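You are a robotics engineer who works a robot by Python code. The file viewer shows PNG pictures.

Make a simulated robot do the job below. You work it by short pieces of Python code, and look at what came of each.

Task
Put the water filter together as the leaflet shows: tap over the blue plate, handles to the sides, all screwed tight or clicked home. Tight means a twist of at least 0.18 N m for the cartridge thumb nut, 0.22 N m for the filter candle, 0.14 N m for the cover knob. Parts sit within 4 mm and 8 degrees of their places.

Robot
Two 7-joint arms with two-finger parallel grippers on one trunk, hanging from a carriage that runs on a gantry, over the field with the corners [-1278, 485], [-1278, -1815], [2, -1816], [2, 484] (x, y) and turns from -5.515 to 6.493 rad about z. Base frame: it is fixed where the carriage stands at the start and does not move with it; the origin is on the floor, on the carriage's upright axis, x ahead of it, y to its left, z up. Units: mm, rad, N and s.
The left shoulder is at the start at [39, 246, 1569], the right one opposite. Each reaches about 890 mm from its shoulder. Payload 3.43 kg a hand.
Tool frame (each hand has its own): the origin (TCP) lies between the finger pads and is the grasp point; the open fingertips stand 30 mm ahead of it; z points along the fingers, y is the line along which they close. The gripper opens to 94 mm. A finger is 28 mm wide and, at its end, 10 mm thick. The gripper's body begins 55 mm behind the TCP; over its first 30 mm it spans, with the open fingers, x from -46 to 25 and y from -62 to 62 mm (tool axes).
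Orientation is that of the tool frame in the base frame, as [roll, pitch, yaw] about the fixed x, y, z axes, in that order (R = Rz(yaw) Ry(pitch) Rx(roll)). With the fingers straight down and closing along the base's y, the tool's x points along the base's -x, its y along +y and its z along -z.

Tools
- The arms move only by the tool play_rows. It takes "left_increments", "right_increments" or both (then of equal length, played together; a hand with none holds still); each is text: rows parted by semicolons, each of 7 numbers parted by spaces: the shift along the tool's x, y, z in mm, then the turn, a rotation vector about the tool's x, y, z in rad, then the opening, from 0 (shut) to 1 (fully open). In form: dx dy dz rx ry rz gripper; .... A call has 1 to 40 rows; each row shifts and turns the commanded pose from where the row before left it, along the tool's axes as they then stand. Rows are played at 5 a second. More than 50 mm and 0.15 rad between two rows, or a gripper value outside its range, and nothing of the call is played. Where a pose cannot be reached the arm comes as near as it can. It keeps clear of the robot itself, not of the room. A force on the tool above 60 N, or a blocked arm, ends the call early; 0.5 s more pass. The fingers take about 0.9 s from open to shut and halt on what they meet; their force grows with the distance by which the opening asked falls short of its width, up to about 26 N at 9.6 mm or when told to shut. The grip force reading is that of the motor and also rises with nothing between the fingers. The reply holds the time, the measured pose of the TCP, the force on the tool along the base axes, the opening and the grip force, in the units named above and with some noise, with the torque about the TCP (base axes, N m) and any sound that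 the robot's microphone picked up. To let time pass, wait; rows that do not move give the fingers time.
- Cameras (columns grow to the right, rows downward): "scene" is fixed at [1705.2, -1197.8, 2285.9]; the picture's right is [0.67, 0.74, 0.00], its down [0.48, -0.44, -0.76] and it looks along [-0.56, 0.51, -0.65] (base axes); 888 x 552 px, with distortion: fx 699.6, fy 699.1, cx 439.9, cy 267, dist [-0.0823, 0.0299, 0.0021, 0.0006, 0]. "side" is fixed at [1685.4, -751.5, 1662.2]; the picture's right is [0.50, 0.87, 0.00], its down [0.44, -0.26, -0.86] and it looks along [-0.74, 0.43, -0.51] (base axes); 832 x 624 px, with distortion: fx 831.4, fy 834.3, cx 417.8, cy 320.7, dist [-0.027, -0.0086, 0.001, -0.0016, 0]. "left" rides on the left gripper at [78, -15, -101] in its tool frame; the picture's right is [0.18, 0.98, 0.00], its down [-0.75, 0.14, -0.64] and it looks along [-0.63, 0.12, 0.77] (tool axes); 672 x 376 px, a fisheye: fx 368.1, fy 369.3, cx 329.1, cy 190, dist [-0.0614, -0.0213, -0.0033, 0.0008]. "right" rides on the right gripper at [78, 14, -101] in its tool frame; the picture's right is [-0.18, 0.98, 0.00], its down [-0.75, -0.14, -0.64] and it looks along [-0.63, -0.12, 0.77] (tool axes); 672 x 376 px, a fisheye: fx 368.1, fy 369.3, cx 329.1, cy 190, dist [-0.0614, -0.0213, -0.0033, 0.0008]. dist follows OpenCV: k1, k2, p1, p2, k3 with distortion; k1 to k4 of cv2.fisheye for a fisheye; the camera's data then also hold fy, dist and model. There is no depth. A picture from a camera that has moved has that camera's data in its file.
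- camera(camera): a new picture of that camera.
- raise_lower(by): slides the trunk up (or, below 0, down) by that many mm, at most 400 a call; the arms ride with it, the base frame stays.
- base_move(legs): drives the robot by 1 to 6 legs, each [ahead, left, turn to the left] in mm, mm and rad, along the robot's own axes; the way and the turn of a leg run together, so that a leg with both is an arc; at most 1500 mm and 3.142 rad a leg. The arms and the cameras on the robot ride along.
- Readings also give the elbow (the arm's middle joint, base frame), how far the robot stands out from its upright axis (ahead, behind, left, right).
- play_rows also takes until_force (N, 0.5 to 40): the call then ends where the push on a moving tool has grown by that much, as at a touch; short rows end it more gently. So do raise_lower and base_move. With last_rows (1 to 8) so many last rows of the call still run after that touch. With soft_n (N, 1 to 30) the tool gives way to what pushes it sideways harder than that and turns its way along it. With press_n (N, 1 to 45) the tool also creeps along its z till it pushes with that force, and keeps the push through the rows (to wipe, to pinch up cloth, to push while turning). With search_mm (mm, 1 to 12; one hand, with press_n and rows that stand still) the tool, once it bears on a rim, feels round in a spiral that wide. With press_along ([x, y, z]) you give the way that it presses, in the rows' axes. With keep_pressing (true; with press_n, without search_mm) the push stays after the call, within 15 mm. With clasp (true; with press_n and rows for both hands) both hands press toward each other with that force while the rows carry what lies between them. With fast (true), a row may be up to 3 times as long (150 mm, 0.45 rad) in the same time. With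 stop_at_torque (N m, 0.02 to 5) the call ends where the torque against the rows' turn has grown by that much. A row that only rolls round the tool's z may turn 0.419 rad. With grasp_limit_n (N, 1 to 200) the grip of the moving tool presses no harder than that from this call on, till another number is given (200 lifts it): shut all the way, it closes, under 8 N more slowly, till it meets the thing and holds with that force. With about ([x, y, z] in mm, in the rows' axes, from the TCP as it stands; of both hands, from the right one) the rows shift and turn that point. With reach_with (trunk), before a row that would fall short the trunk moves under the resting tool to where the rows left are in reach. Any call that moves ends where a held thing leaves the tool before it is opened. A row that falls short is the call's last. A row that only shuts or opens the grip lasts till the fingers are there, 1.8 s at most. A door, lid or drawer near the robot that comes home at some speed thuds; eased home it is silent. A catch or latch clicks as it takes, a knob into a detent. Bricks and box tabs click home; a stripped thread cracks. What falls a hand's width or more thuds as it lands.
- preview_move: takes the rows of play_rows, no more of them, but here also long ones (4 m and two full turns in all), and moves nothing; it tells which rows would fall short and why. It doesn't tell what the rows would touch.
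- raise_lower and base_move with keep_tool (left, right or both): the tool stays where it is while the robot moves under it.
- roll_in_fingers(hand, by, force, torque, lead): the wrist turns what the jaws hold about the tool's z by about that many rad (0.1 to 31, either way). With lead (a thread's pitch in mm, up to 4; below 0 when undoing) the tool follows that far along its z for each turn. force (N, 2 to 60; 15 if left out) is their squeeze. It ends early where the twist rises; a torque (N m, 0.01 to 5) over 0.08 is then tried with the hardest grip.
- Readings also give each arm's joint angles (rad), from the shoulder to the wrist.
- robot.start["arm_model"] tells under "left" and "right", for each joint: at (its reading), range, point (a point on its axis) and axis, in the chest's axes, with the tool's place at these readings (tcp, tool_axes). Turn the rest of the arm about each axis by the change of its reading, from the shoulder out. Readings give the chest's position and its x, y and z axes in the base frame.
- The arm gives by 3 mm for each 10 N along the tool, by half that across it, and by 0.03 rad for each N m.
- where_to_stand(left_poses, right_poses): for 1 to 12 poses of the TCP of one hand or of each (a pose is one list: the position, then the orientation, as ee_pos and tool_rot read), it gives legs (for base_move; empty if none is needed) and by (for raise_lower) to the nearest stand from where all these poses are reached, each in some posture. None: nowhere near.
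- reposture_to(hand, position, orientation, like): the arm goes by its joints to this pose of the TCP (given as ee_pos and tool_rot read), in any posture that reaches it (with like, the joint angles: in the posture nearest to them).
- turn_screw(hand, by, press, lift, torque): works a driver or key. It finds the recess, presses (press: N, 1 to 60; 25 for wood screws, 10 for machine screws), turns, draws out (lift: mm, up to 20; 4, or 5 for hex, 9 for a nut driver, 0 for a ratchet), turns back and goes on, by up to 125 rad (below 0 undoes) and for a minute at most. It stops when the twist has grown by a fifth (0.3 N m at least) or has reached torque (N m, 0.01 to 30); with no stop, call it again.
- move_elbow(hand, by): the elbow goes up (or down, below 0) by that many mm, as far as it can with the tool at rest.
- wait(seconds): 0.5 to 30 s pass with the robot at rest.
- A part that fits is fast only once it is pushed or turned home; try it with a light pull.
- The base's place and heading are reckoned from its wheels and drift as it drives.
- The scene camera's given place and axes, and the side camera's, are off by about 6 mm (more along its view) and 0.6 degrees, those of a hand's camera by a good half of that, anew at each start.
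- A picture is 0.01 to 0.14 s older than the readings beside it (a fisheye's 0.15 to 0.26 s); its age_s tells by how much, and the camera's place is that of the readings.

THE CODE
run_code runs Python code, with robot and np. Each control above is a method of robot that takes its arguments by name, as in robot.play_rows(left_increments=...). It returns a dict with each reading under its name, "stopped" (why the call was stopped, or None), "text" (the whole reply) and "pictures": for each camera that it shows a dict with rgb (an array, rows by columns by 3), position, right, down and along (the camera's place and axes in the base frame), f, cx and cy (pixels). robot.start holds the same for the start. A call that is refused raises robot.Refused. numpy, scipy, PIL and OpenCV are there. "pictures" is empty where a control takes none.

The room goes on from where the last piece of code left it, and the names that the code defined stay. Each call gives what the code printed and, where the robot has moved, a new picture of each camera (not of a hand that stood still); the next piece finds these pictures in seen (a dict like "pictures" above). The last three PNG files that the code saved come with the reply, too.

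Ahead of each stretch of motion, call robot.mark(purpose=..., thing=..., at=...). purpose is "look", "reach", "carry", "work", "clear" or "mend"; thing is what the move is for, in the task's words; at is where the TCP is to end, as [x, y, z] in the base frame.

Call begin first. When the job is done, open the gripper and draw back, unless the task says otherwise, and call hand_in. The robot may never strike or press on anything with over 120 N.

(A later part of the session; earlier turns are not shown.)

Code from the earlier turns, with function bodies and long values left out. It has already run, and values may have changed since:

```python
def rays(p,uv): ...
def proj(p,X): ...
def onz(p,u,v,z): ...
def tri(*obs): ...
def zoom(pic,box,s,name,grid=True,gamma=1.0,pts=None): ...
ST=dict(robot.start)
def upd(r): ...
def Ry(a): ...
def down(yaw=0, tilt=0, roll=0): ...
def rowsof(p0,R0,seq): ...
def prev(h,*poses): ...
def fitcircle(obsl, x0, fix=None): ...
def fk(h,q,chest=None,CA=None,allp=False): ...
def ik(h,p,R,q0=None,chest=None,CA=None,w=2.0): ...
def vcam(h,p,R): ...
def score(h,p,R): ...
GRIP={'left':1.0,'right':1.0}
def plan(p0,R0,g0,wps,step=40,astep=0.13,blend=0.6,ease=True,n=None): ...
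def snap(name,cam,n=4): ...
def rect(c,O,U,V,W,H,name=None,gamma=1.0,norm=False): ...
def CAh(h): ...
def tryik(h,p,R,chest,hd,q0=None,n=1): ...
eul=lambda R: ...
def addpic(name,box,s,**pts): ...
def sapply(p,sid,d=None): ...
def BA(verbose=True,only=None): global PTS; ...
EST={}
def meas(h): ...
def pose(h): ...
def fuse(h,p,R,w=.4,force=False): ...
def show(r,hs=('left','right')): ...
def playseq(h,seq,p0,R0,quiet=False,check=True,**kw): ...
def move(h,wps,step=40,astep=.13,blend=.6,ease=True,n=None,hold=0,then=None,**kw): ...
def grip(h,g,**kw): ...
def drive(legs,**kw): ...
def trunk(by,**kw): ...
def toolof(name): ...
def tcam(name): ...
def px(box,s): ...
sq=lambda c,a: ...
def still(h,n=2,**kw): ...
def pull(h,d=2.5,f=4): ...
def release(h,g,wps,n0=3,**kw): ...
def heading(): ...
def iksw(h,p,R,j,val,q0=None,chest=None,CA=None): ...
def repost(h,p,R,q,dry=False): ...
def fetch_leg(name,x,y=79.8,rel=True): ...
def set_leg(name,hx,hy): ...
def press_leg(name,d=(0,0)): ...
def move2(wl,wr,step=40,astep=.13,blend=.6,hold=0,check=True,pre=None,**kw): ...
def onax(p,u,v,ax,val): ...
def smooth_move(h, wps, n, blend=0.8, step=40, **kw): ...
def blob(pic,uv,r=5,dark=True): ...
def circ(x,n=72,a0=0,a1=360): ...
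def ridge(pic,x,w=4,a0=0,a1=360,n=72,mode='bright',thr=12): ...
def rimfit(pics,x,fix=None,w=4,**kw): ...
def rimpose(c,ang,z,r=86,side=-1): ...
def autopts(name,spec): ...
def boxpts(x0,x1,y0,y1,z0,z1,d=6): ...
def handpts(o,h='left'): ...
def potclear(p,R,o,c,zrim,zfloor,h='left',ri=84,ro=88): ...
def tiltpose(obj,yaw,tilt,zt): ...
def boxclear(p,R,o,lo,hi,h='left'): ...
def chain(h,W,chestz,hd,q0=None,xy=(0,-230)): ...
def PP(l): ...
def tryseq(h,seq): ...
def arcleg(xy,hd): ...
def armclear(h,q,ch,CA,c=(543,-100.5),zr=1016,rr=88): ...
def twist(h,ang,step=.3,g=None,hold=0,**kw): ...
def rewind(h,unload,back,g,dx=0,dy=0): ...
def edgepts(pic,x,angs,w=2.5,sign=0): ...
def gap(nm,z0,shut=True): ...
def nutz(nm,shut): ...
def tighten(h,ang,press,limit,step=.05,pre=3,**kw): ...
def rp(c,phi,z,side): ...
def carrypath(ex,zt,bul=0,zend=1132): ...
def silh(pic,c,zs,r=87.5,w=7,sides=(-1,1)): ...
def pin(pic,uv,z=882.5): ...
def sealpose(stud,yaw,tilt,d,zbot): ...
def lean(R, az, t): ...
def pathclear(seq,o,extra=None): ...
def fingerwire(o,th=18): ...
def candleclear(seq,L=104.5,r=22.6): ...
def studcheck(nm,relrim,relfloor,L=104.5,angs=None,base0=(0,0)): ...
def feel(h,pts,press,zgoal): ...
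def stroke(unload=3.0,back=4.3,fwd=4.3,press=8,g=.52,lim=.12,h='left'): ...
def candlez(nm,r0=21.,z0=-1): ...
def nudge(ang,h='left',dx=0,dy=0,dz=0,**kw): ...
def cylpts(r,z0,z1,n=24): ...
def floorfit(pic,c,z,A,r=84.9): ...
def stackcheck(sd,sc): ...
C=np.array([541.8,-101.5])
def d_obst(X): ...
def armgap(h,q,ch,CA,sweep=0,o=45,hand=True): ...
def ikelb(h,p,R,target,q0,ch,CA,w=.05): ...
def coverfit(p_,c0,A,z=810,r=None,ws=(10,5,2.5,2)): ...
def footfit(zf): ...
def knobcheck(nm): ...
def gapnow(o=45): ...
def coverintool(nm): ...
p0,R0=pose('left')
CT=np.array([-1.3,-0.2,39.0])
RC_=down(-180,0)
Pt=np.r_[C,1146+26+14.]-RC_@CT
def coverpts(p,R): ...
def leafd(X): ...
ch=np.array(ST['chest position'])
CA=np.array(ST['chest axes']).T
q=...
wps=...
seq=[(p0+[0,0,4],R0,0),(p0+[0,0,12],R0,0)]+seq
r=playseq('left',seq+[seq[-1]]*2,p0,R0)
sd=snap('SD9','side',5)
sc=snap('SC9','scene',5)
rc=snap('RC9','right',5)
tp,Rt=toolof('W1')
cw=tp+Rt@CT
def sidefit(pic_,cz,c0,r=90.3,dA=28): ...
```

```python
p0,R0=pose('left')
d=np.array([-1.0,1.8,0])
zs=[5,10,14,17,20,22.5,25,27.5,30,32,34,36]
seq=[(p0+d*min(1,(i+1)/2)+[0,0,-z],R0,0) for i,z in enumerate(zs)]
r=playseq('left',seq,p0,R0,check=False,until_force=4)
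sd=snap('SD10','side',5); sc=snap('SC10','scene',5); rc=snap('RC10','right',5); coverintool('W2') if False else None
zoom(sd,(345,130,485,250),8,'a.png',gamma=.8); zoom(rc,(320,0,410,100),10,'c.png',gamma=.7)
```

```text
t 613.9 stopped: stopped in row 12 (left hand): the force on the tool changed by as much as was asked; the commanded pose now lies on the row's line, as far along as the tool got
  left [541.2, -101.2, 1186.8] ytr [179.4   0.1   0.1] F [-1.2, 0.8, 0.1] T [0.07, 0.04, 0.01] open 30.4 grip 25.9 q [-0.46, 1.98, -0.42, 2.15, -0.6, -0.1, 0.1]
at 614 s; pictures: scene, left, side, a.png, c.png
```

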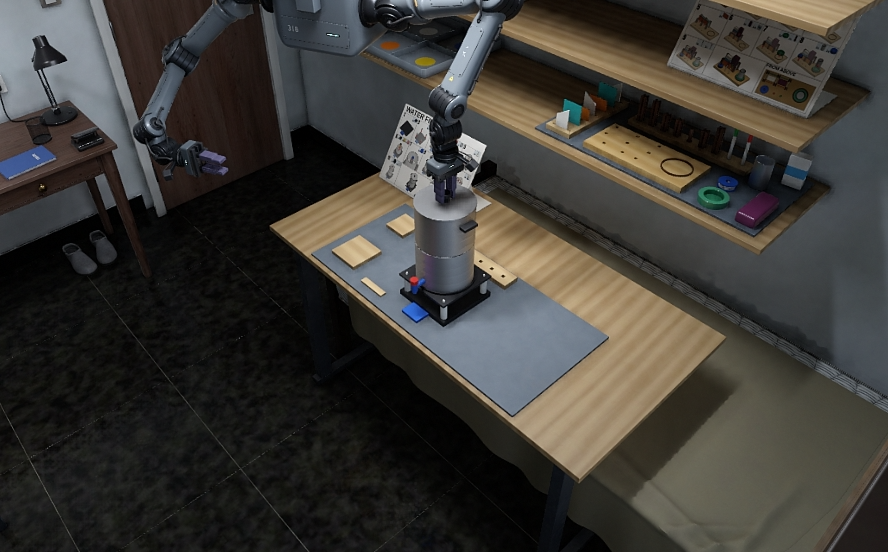

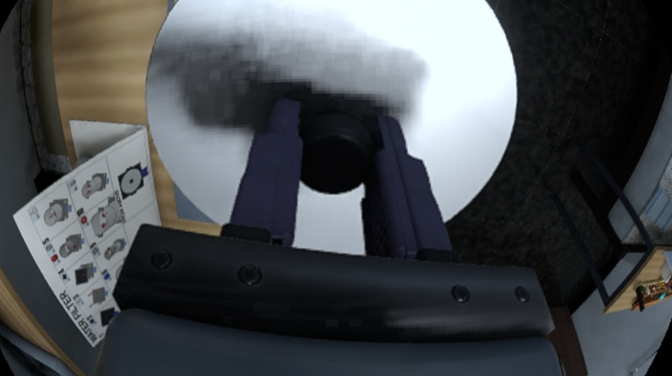

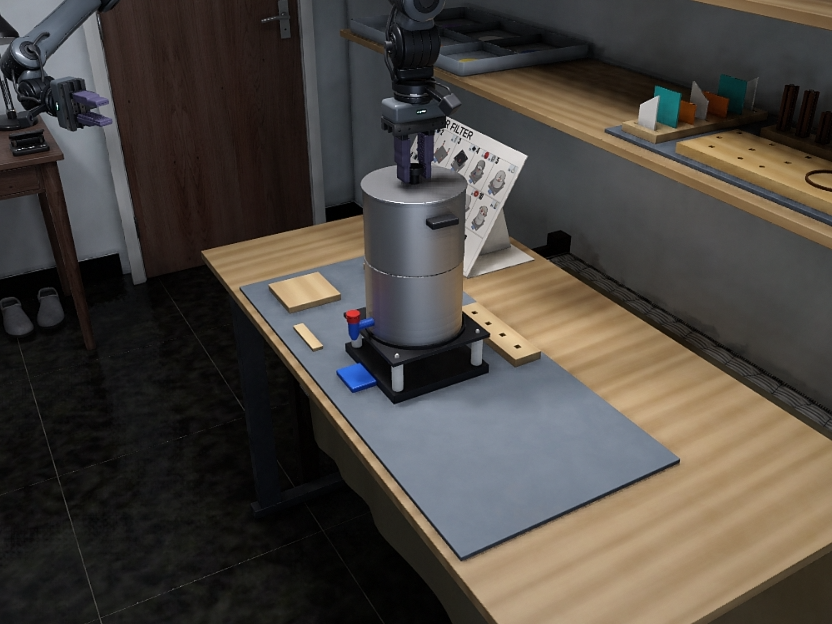

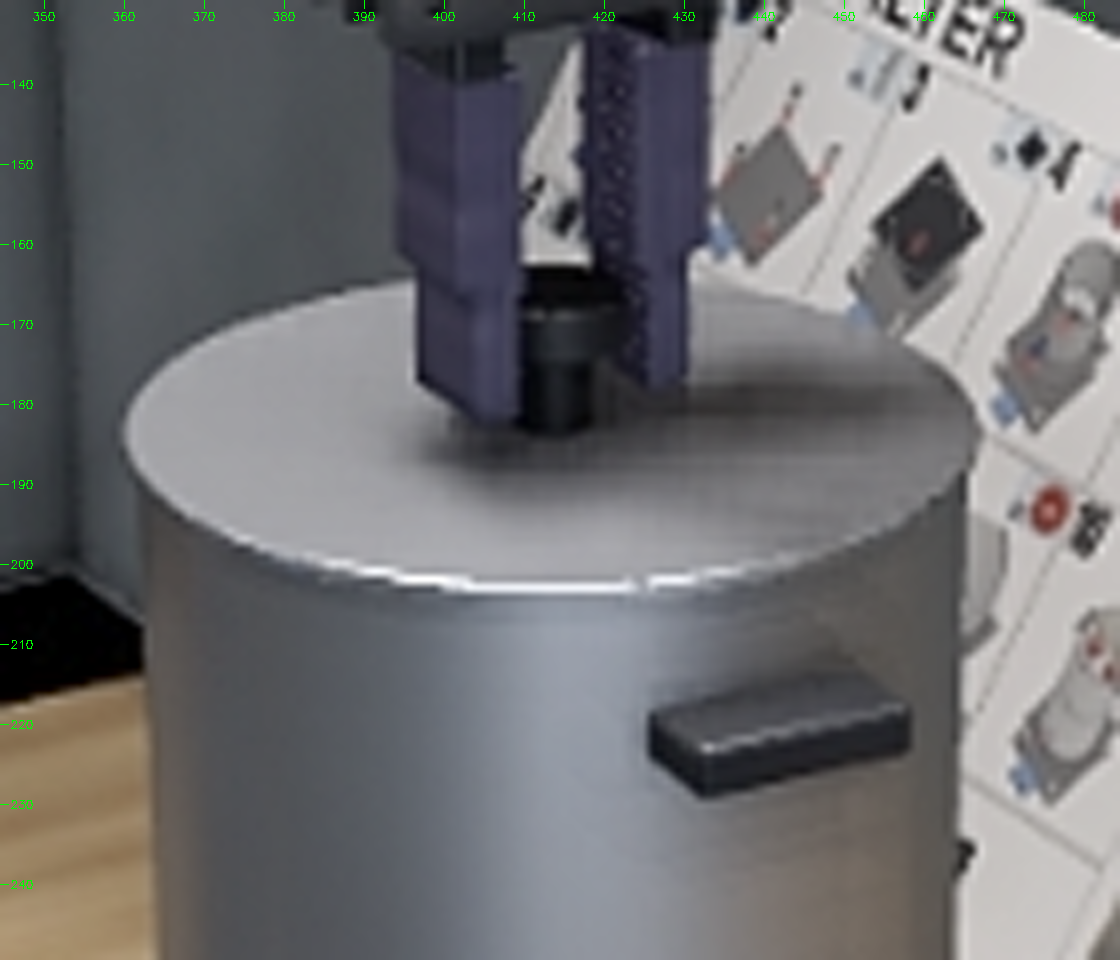

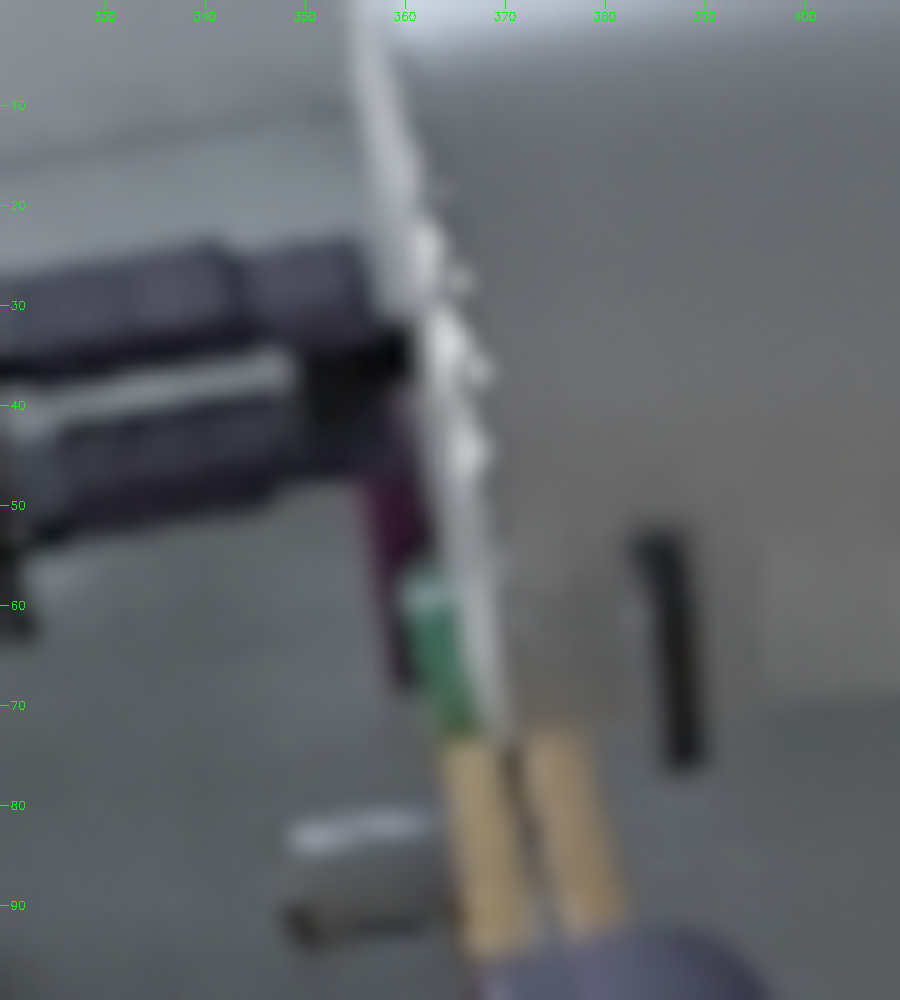

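```python
robot.mark(purpose='work',thing='cover',at=[541,-101,1186])
r=still('left',5,press_n=15); print(r['text'])
sd=snap('SD11','side',5); sc=snap('SC11','scene',5)
stackcheck(sd,sc)
zoom(sd,(330,130,500,410),4,'a.png',gamma=.8)
```

```text
t 615.0 stopped: None
  left [541.6, -101.6, 1186.8] ytr [179.6   0.2   0.1] F [-4.1, 5.3, 13.3] T [0.07, 0.09, 0.0] open 30.4 grip 26.4 q [-0.47, 1.98, -0.42, 2.14, -0.61, -0.1, 0.1]
  > left_mean force: [-4.04, 3.74, 11.63]
  > right_mean force: [-0.06, 0.1, -0.06]
time_s: 615.0
left_ee_pos: [541.6, -101.6, 1186.8]
left_tool_rot: [3.14, 0.003, -0.007]
left_contact_force: [-4.1, 5.3, 13.3]
left_mean force: [-4.04, 3.74, 11.63]
left_wrist_torque: [0.07, 0.09, 0.0]
left_opening: 30.4
left_finger_force: 26.4
left_joint angles: [-0.466, 1.977, -0.415, 2.145, -0.609, -0.103, 0.099]
left_elbow: [562.9, 56.5, 1687.8]
right_ee_pos: [-8.7, -504.7, 1194.5]
right_tool_rot: [-1.574, -0.001, -1.151]
right_contact_force: [0.3, -0.2, 0.1]
right_mean force: [-0.06, 0.1, -0.06]
right_wrist_torque: [0.01, 0.01, 0.0]
right_opening: 27.8
right_finger_force: 0.0
right_joint angles: [0.323, 0.827, -0.702, 1.381, -1.056, 0.934, -1.491]
right_elbow: [-385.6, -385.2, 1367.3]
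left joints allow a turn about the tool's z of: [3.316, -2.967]
trunk travel left (down, up): [-745.0, 36.0]
robot x, y, heading: [1.7, -57.6, -1.147]
stands out: [506.0, 94.0, 641.0, 562.0]
chest position: [0.3, -61.5, 1590.6]
chest axes: [[0.408, -0.913, -0.0003], [0.913, 0.408, 0.0005], [-0.0003, -0.0004, 1.0]]
stops so far: 1, the hardest at 68 N
  side lower foot offset along [0.55, 0.84] -2.1 (r 88.2 sd 1.0 0.3 )
  side lower top offset along [0.55, 0.84] -1.9 (r 88.2 sd 1.6 0.8 )
  side upper foot offset along [0.55, 0.84] -0.5 (r 88.0 sd 1.3 0.1 )
  side upper top offset along [0.55, 0.84] -0.6 (r 88.0 sd 2.4 4.2 )
  scene lower foot offset along [0.72, 0.69] -0.3 (r 87.9 sd 2.0 0.3 )
  scene lower top offset along [0.72, 0.69] -0.9 (r 87.7 sd 0.7 0.2 )
  scene upper foot offset along [0.72, 0.69] -0.5 (r 88.0 sd 2.9 3.0 )
  scene upper top offset along [0.72, 0.69] 0.3 (r 87.9 sd 0.8 2.9 )
at 615 s; pictures: scene, side, a.png
```

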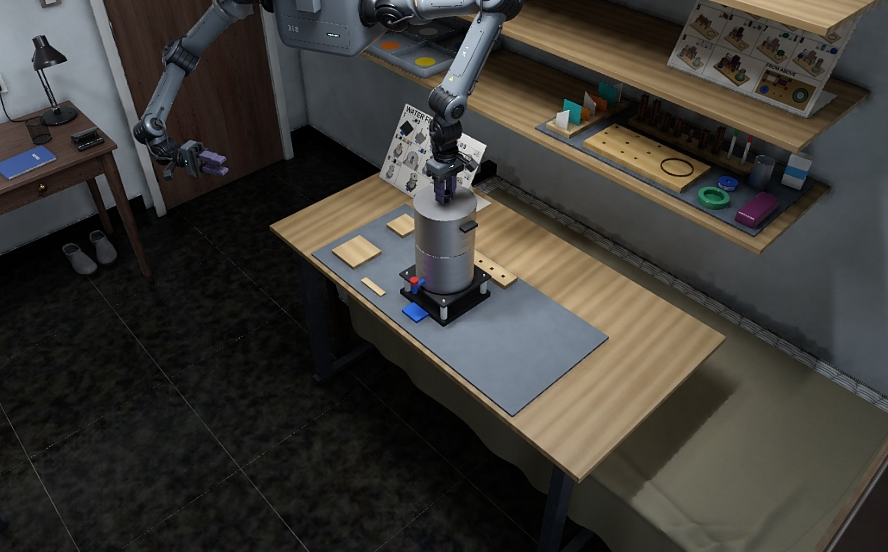

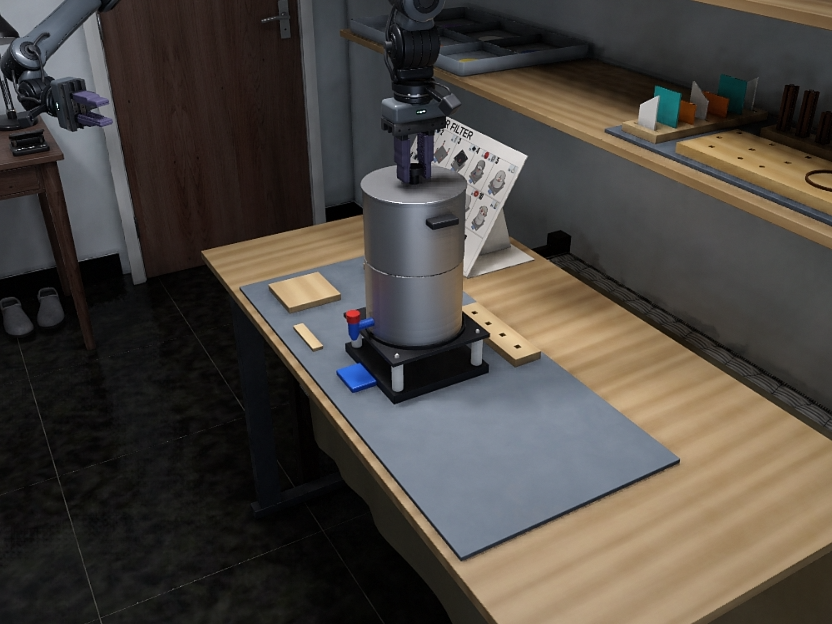

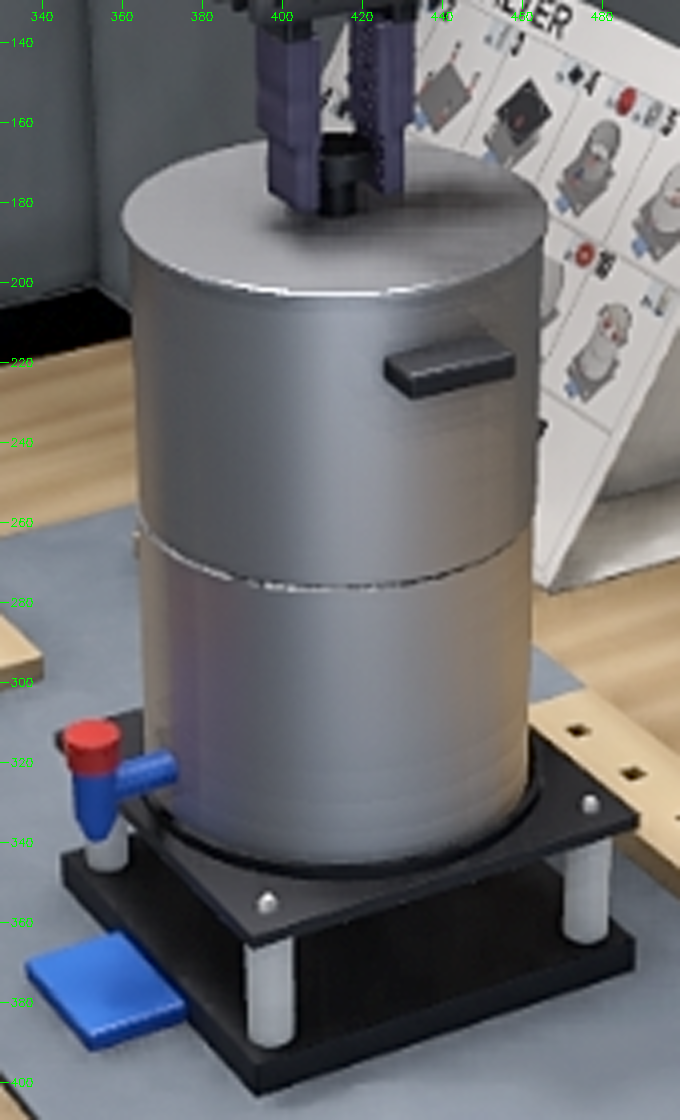

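```python
robot.mark(purpose='clear',thing='cover',at=[600,70,1275])
r=upd(robot.play_rows(left_increments='0 0 -3.8 0 0 0 0; 0 0 0 0 0 0 0.55')); GRIP['left']=.55; EST.pop('left',None); show(r,('left',))
p0,R0=pose('left')
r=move('left',[(p0+[0,0,62],R0,.7),((600,70,1275),R0,1.0)],step=36,blend=.6)
sd=snap('SD12','side',6); sc=snap('SC12','scene',6); rc=snap('RC12','right',5); lc=snap('W3','left',4)
zoom(sd,(330,140,500,410),4.2,'a.png',gamma=.8); zoom(sc,(390,170,500,330),7,'b.png',gamma=.8); zoom(lc,(380,0,672,300),3.5,'c.png',gamma=.7)
```

```text
t 616.1 stopped: None
  left [543.0, -103.9, 1187.6] ytr [179.6   0.2   0.1] F [-0.5, 0.4, 0.6] T [-0.01, -0.03, 0.0] open 51.2 grip 0.1 q [-0.47, 1.97, -0.41, 2.14, -0.61, -0.1, 0.1]
t 618.2 stopped: None
  left [600.5, 69.0, 1274.4] ytr [179.4  -0.1   0.2] F [-0.3, -0.6, 0.4] T [-0.03, 0.02, 0.0] open 92.1 grip 0.1 q [-0.01, 2.34, -1.28, 2.15, -0.2, 0.21, -0.27]
at 618 s; pictures: scene, left, side, a.png, b.png, c.png
```

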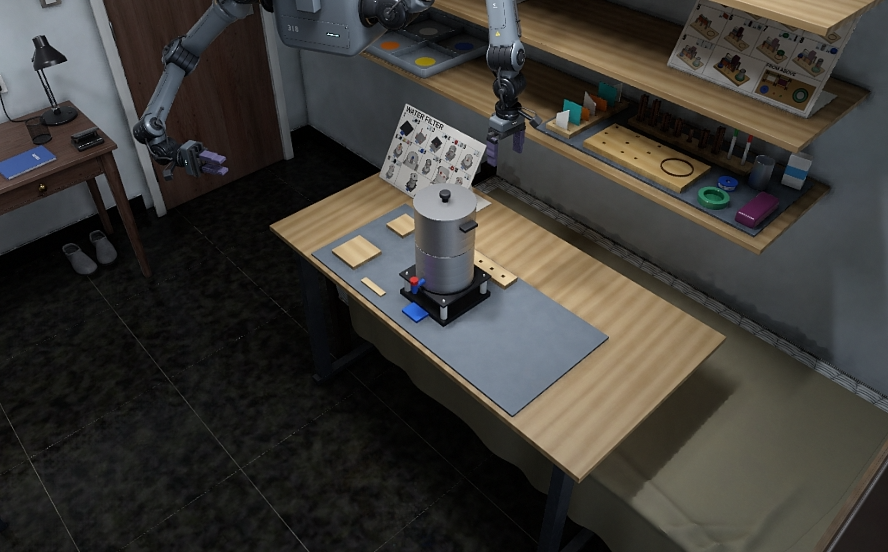

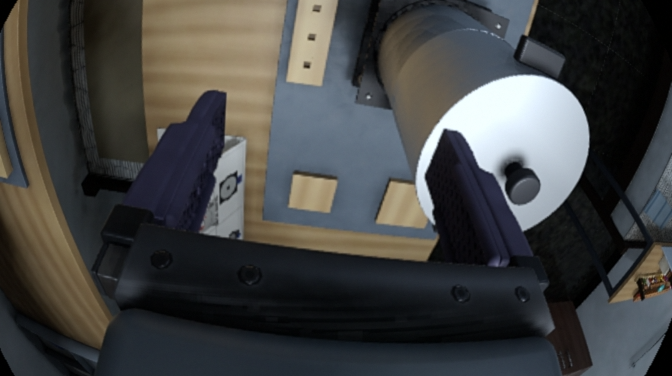

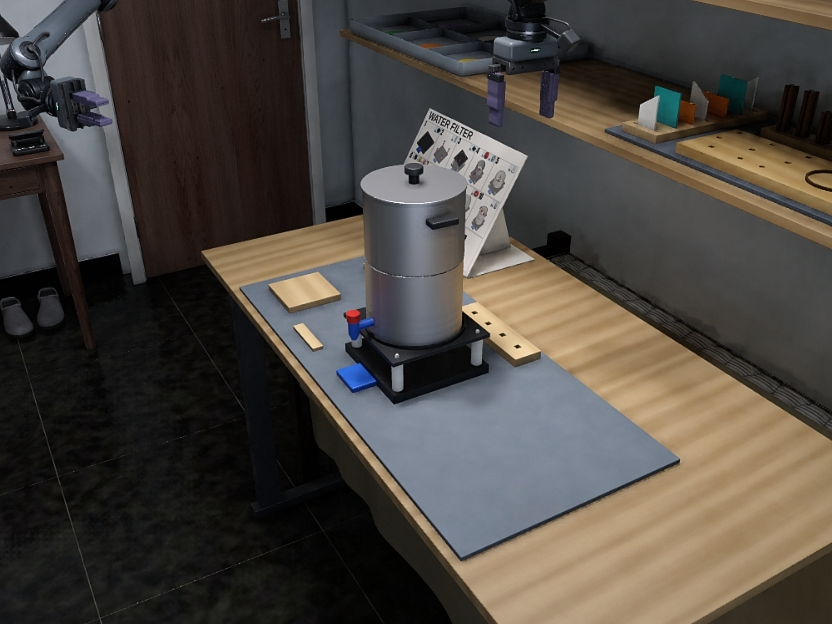

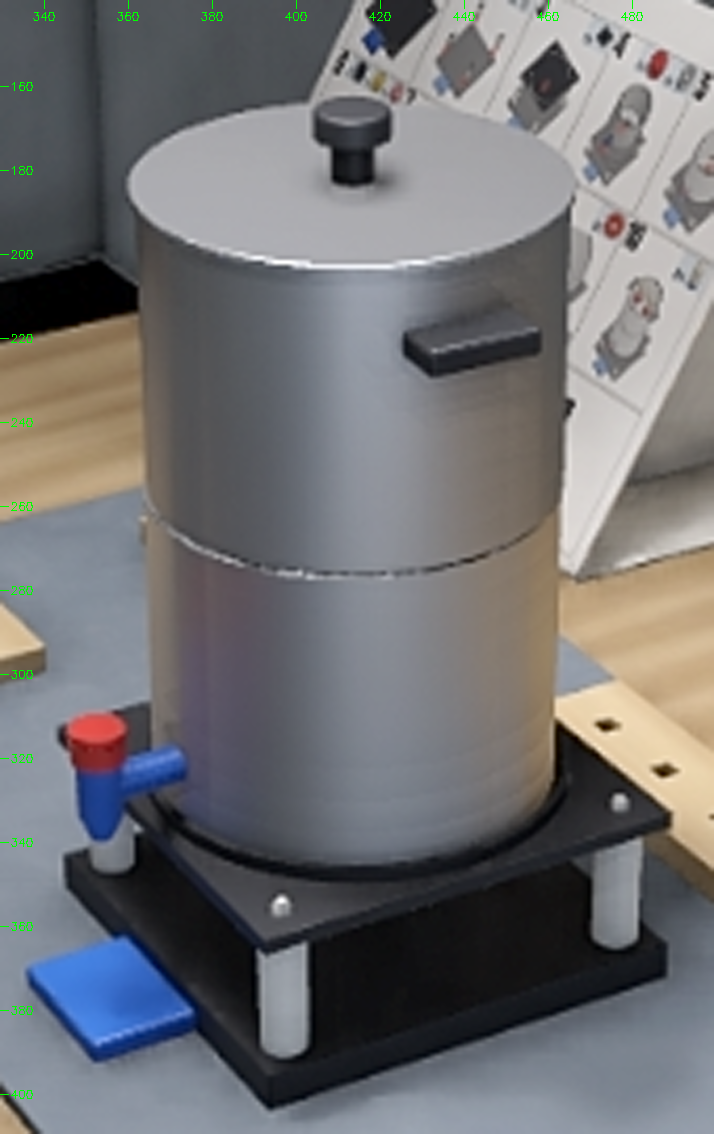

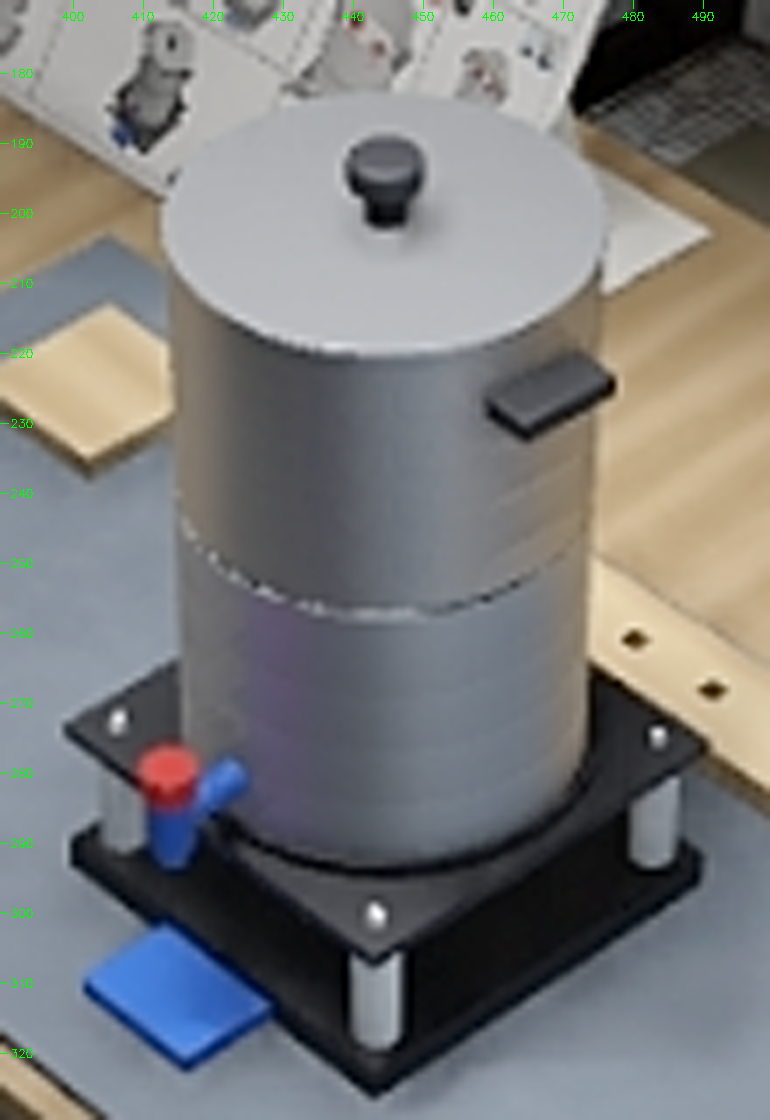

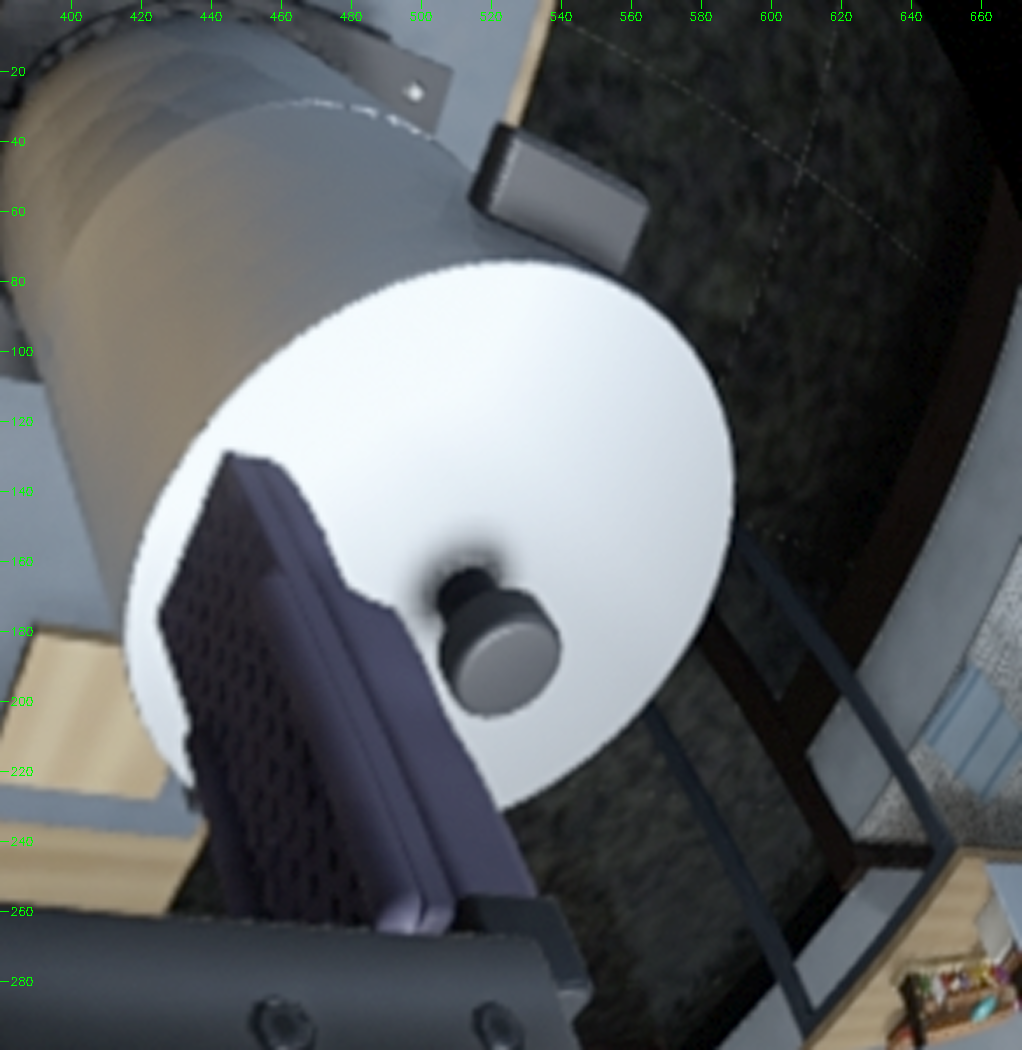

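```python
a=px((330,140,500,410),4.2); b=px((390,170,500,330),7); c_=px((380,0,672,300),3.5)
F={}
for nm,pa,pb in [('knob top',(352,109),(386,157)),('tap top',(97,727),(168,767)),('handle outer a',(433,352),(527,424)),('handle outer b',(540,331),(612,378)),('plate corner front',(98,1047),(186,1057)),('plate corner left',(28,972),(85,981)),('plate corner right',(193,1013),(269,1006)),('base near',(271,1081),(375,1079)),('base left',(66,860),(73,848)),('base right',(666,948),(702,867))]:
    X,e=tri((sd,*a(*pa)),(sc,*b(*pb))); F[nm]=X; print(nm,X,e)
for z in (1131,):
    for nm,pic_,f,pp in (('side',sd,a,((433,352),(540,331))),('scene',sc,b,((527,424),(612,378))),('left',lc,c_,((518,131),(648,203)))):
        h=np.array([onz(pic_,*f(*q),z) for q in pp]); m=h.mean(0); print(nm,'handle middle',m,'angle from centre',round(np.degrees(np.arctan2(m[1]-C[1],m[0]-C[0])),1),'edge angle',round(np.degrees(np.arctan2(*(h[1]-h[0])[[1,0]])),1))
pl=[onz(sd,*a(*q),795) for q in ((28,972),(193,1013))]; print('plate middle',np.mean(pl,0))
stackcheck(sd,sc)
for nm,p_ in (('side',sd),('scene',sc)): print(nm,'cover',sidefit(p_,1147,C,dA=12))
cv,e,uv=coverfit(lc,C,np.r_[np.arange(-110,110,6)],z=1148,ws=(6,3,2)); print('cover by hand camera',cv,e)
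```

```text
knob top [ 542.  -101.8 1178.4] [0.2 0.2]
tap top [ 545.1 -227.9  933.9] [0.3 0.3]
handle outer a [ 652.2 -130.1 1122.3] [0.1 0.1]
handle outer b [ 651.6  -82.2 1119.8] [0.5 0.5]
plate corner front [ 571.5 -246.5  795.3] [0.4 0.4]
plate corner left [ 509.6 -250.3  799. ] [0.4 0.4]
plate corner right [ 577.1 -203.6  801.2] [0.3 0.3]
base near [ 642.4 -201.4  804.4] [0.6 0.6]
base left [ 446.8 -202.3  806.4] [1. 1.]
base right [647.9  -7.6 808.2] [1.5 1.5]
side handle middle [ 670.8 -117.8 1131. ] angle from centre -7.2 edge angle 85.1
scene handle middle [ 661.  -115.9 1131. ] angle from centre -6.9 edge angle 87.8
left handle middle [ 653.5  -97.  1131. ] angle from centre 2.3 edge angle -93.1
plate middle [ 536.9 -224.2  795. ]
  side lower foot offset along [0.55, 0.84] -2.1 (r 88.3 sd 1.0 0.3 )
  side lower top offset along [0.55, 0.84] -1.6 (r 88.0 sd 1.6 1.0 )
  side upper foot offset along [0.55, 0.84] -0.5 (r 88.0 sd 1.3 0.2 )
  side upper top offset along [0.55, 0.84] -0.5 (r 88.0 sd 2.3 3.6 )
  scene lower foot offset along [0.72, 0.69] -0.4 (r 88.0 sd 2.0 0.2 )
  scene lower top offset along [0.72, 0.69] -0.8 (r 87.6 sd 0.7 2.2 )
  scene upper foot offset along [0.72, 0.69] -0.1 (r 87.5 sd 1.7 2.9 )
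  scene upper top offset along [0.72, 0.69] 0.3 (r 87.9 sd 1.6 3.0 )
side cover (array([0.5, 0.9]), np.float64(0.5), np.float64(90.3))
scene cover (array([0.7, 0.7]), np.float64(0.0), np.float64(89.8))
cover by hand camera [ 542.3 -101.5 1148.    89.7] 0.12674875017060572
at 618 s; pictures: none, as the robot has not moved
```

Request:
hand_in()

```text
Handed in.
```

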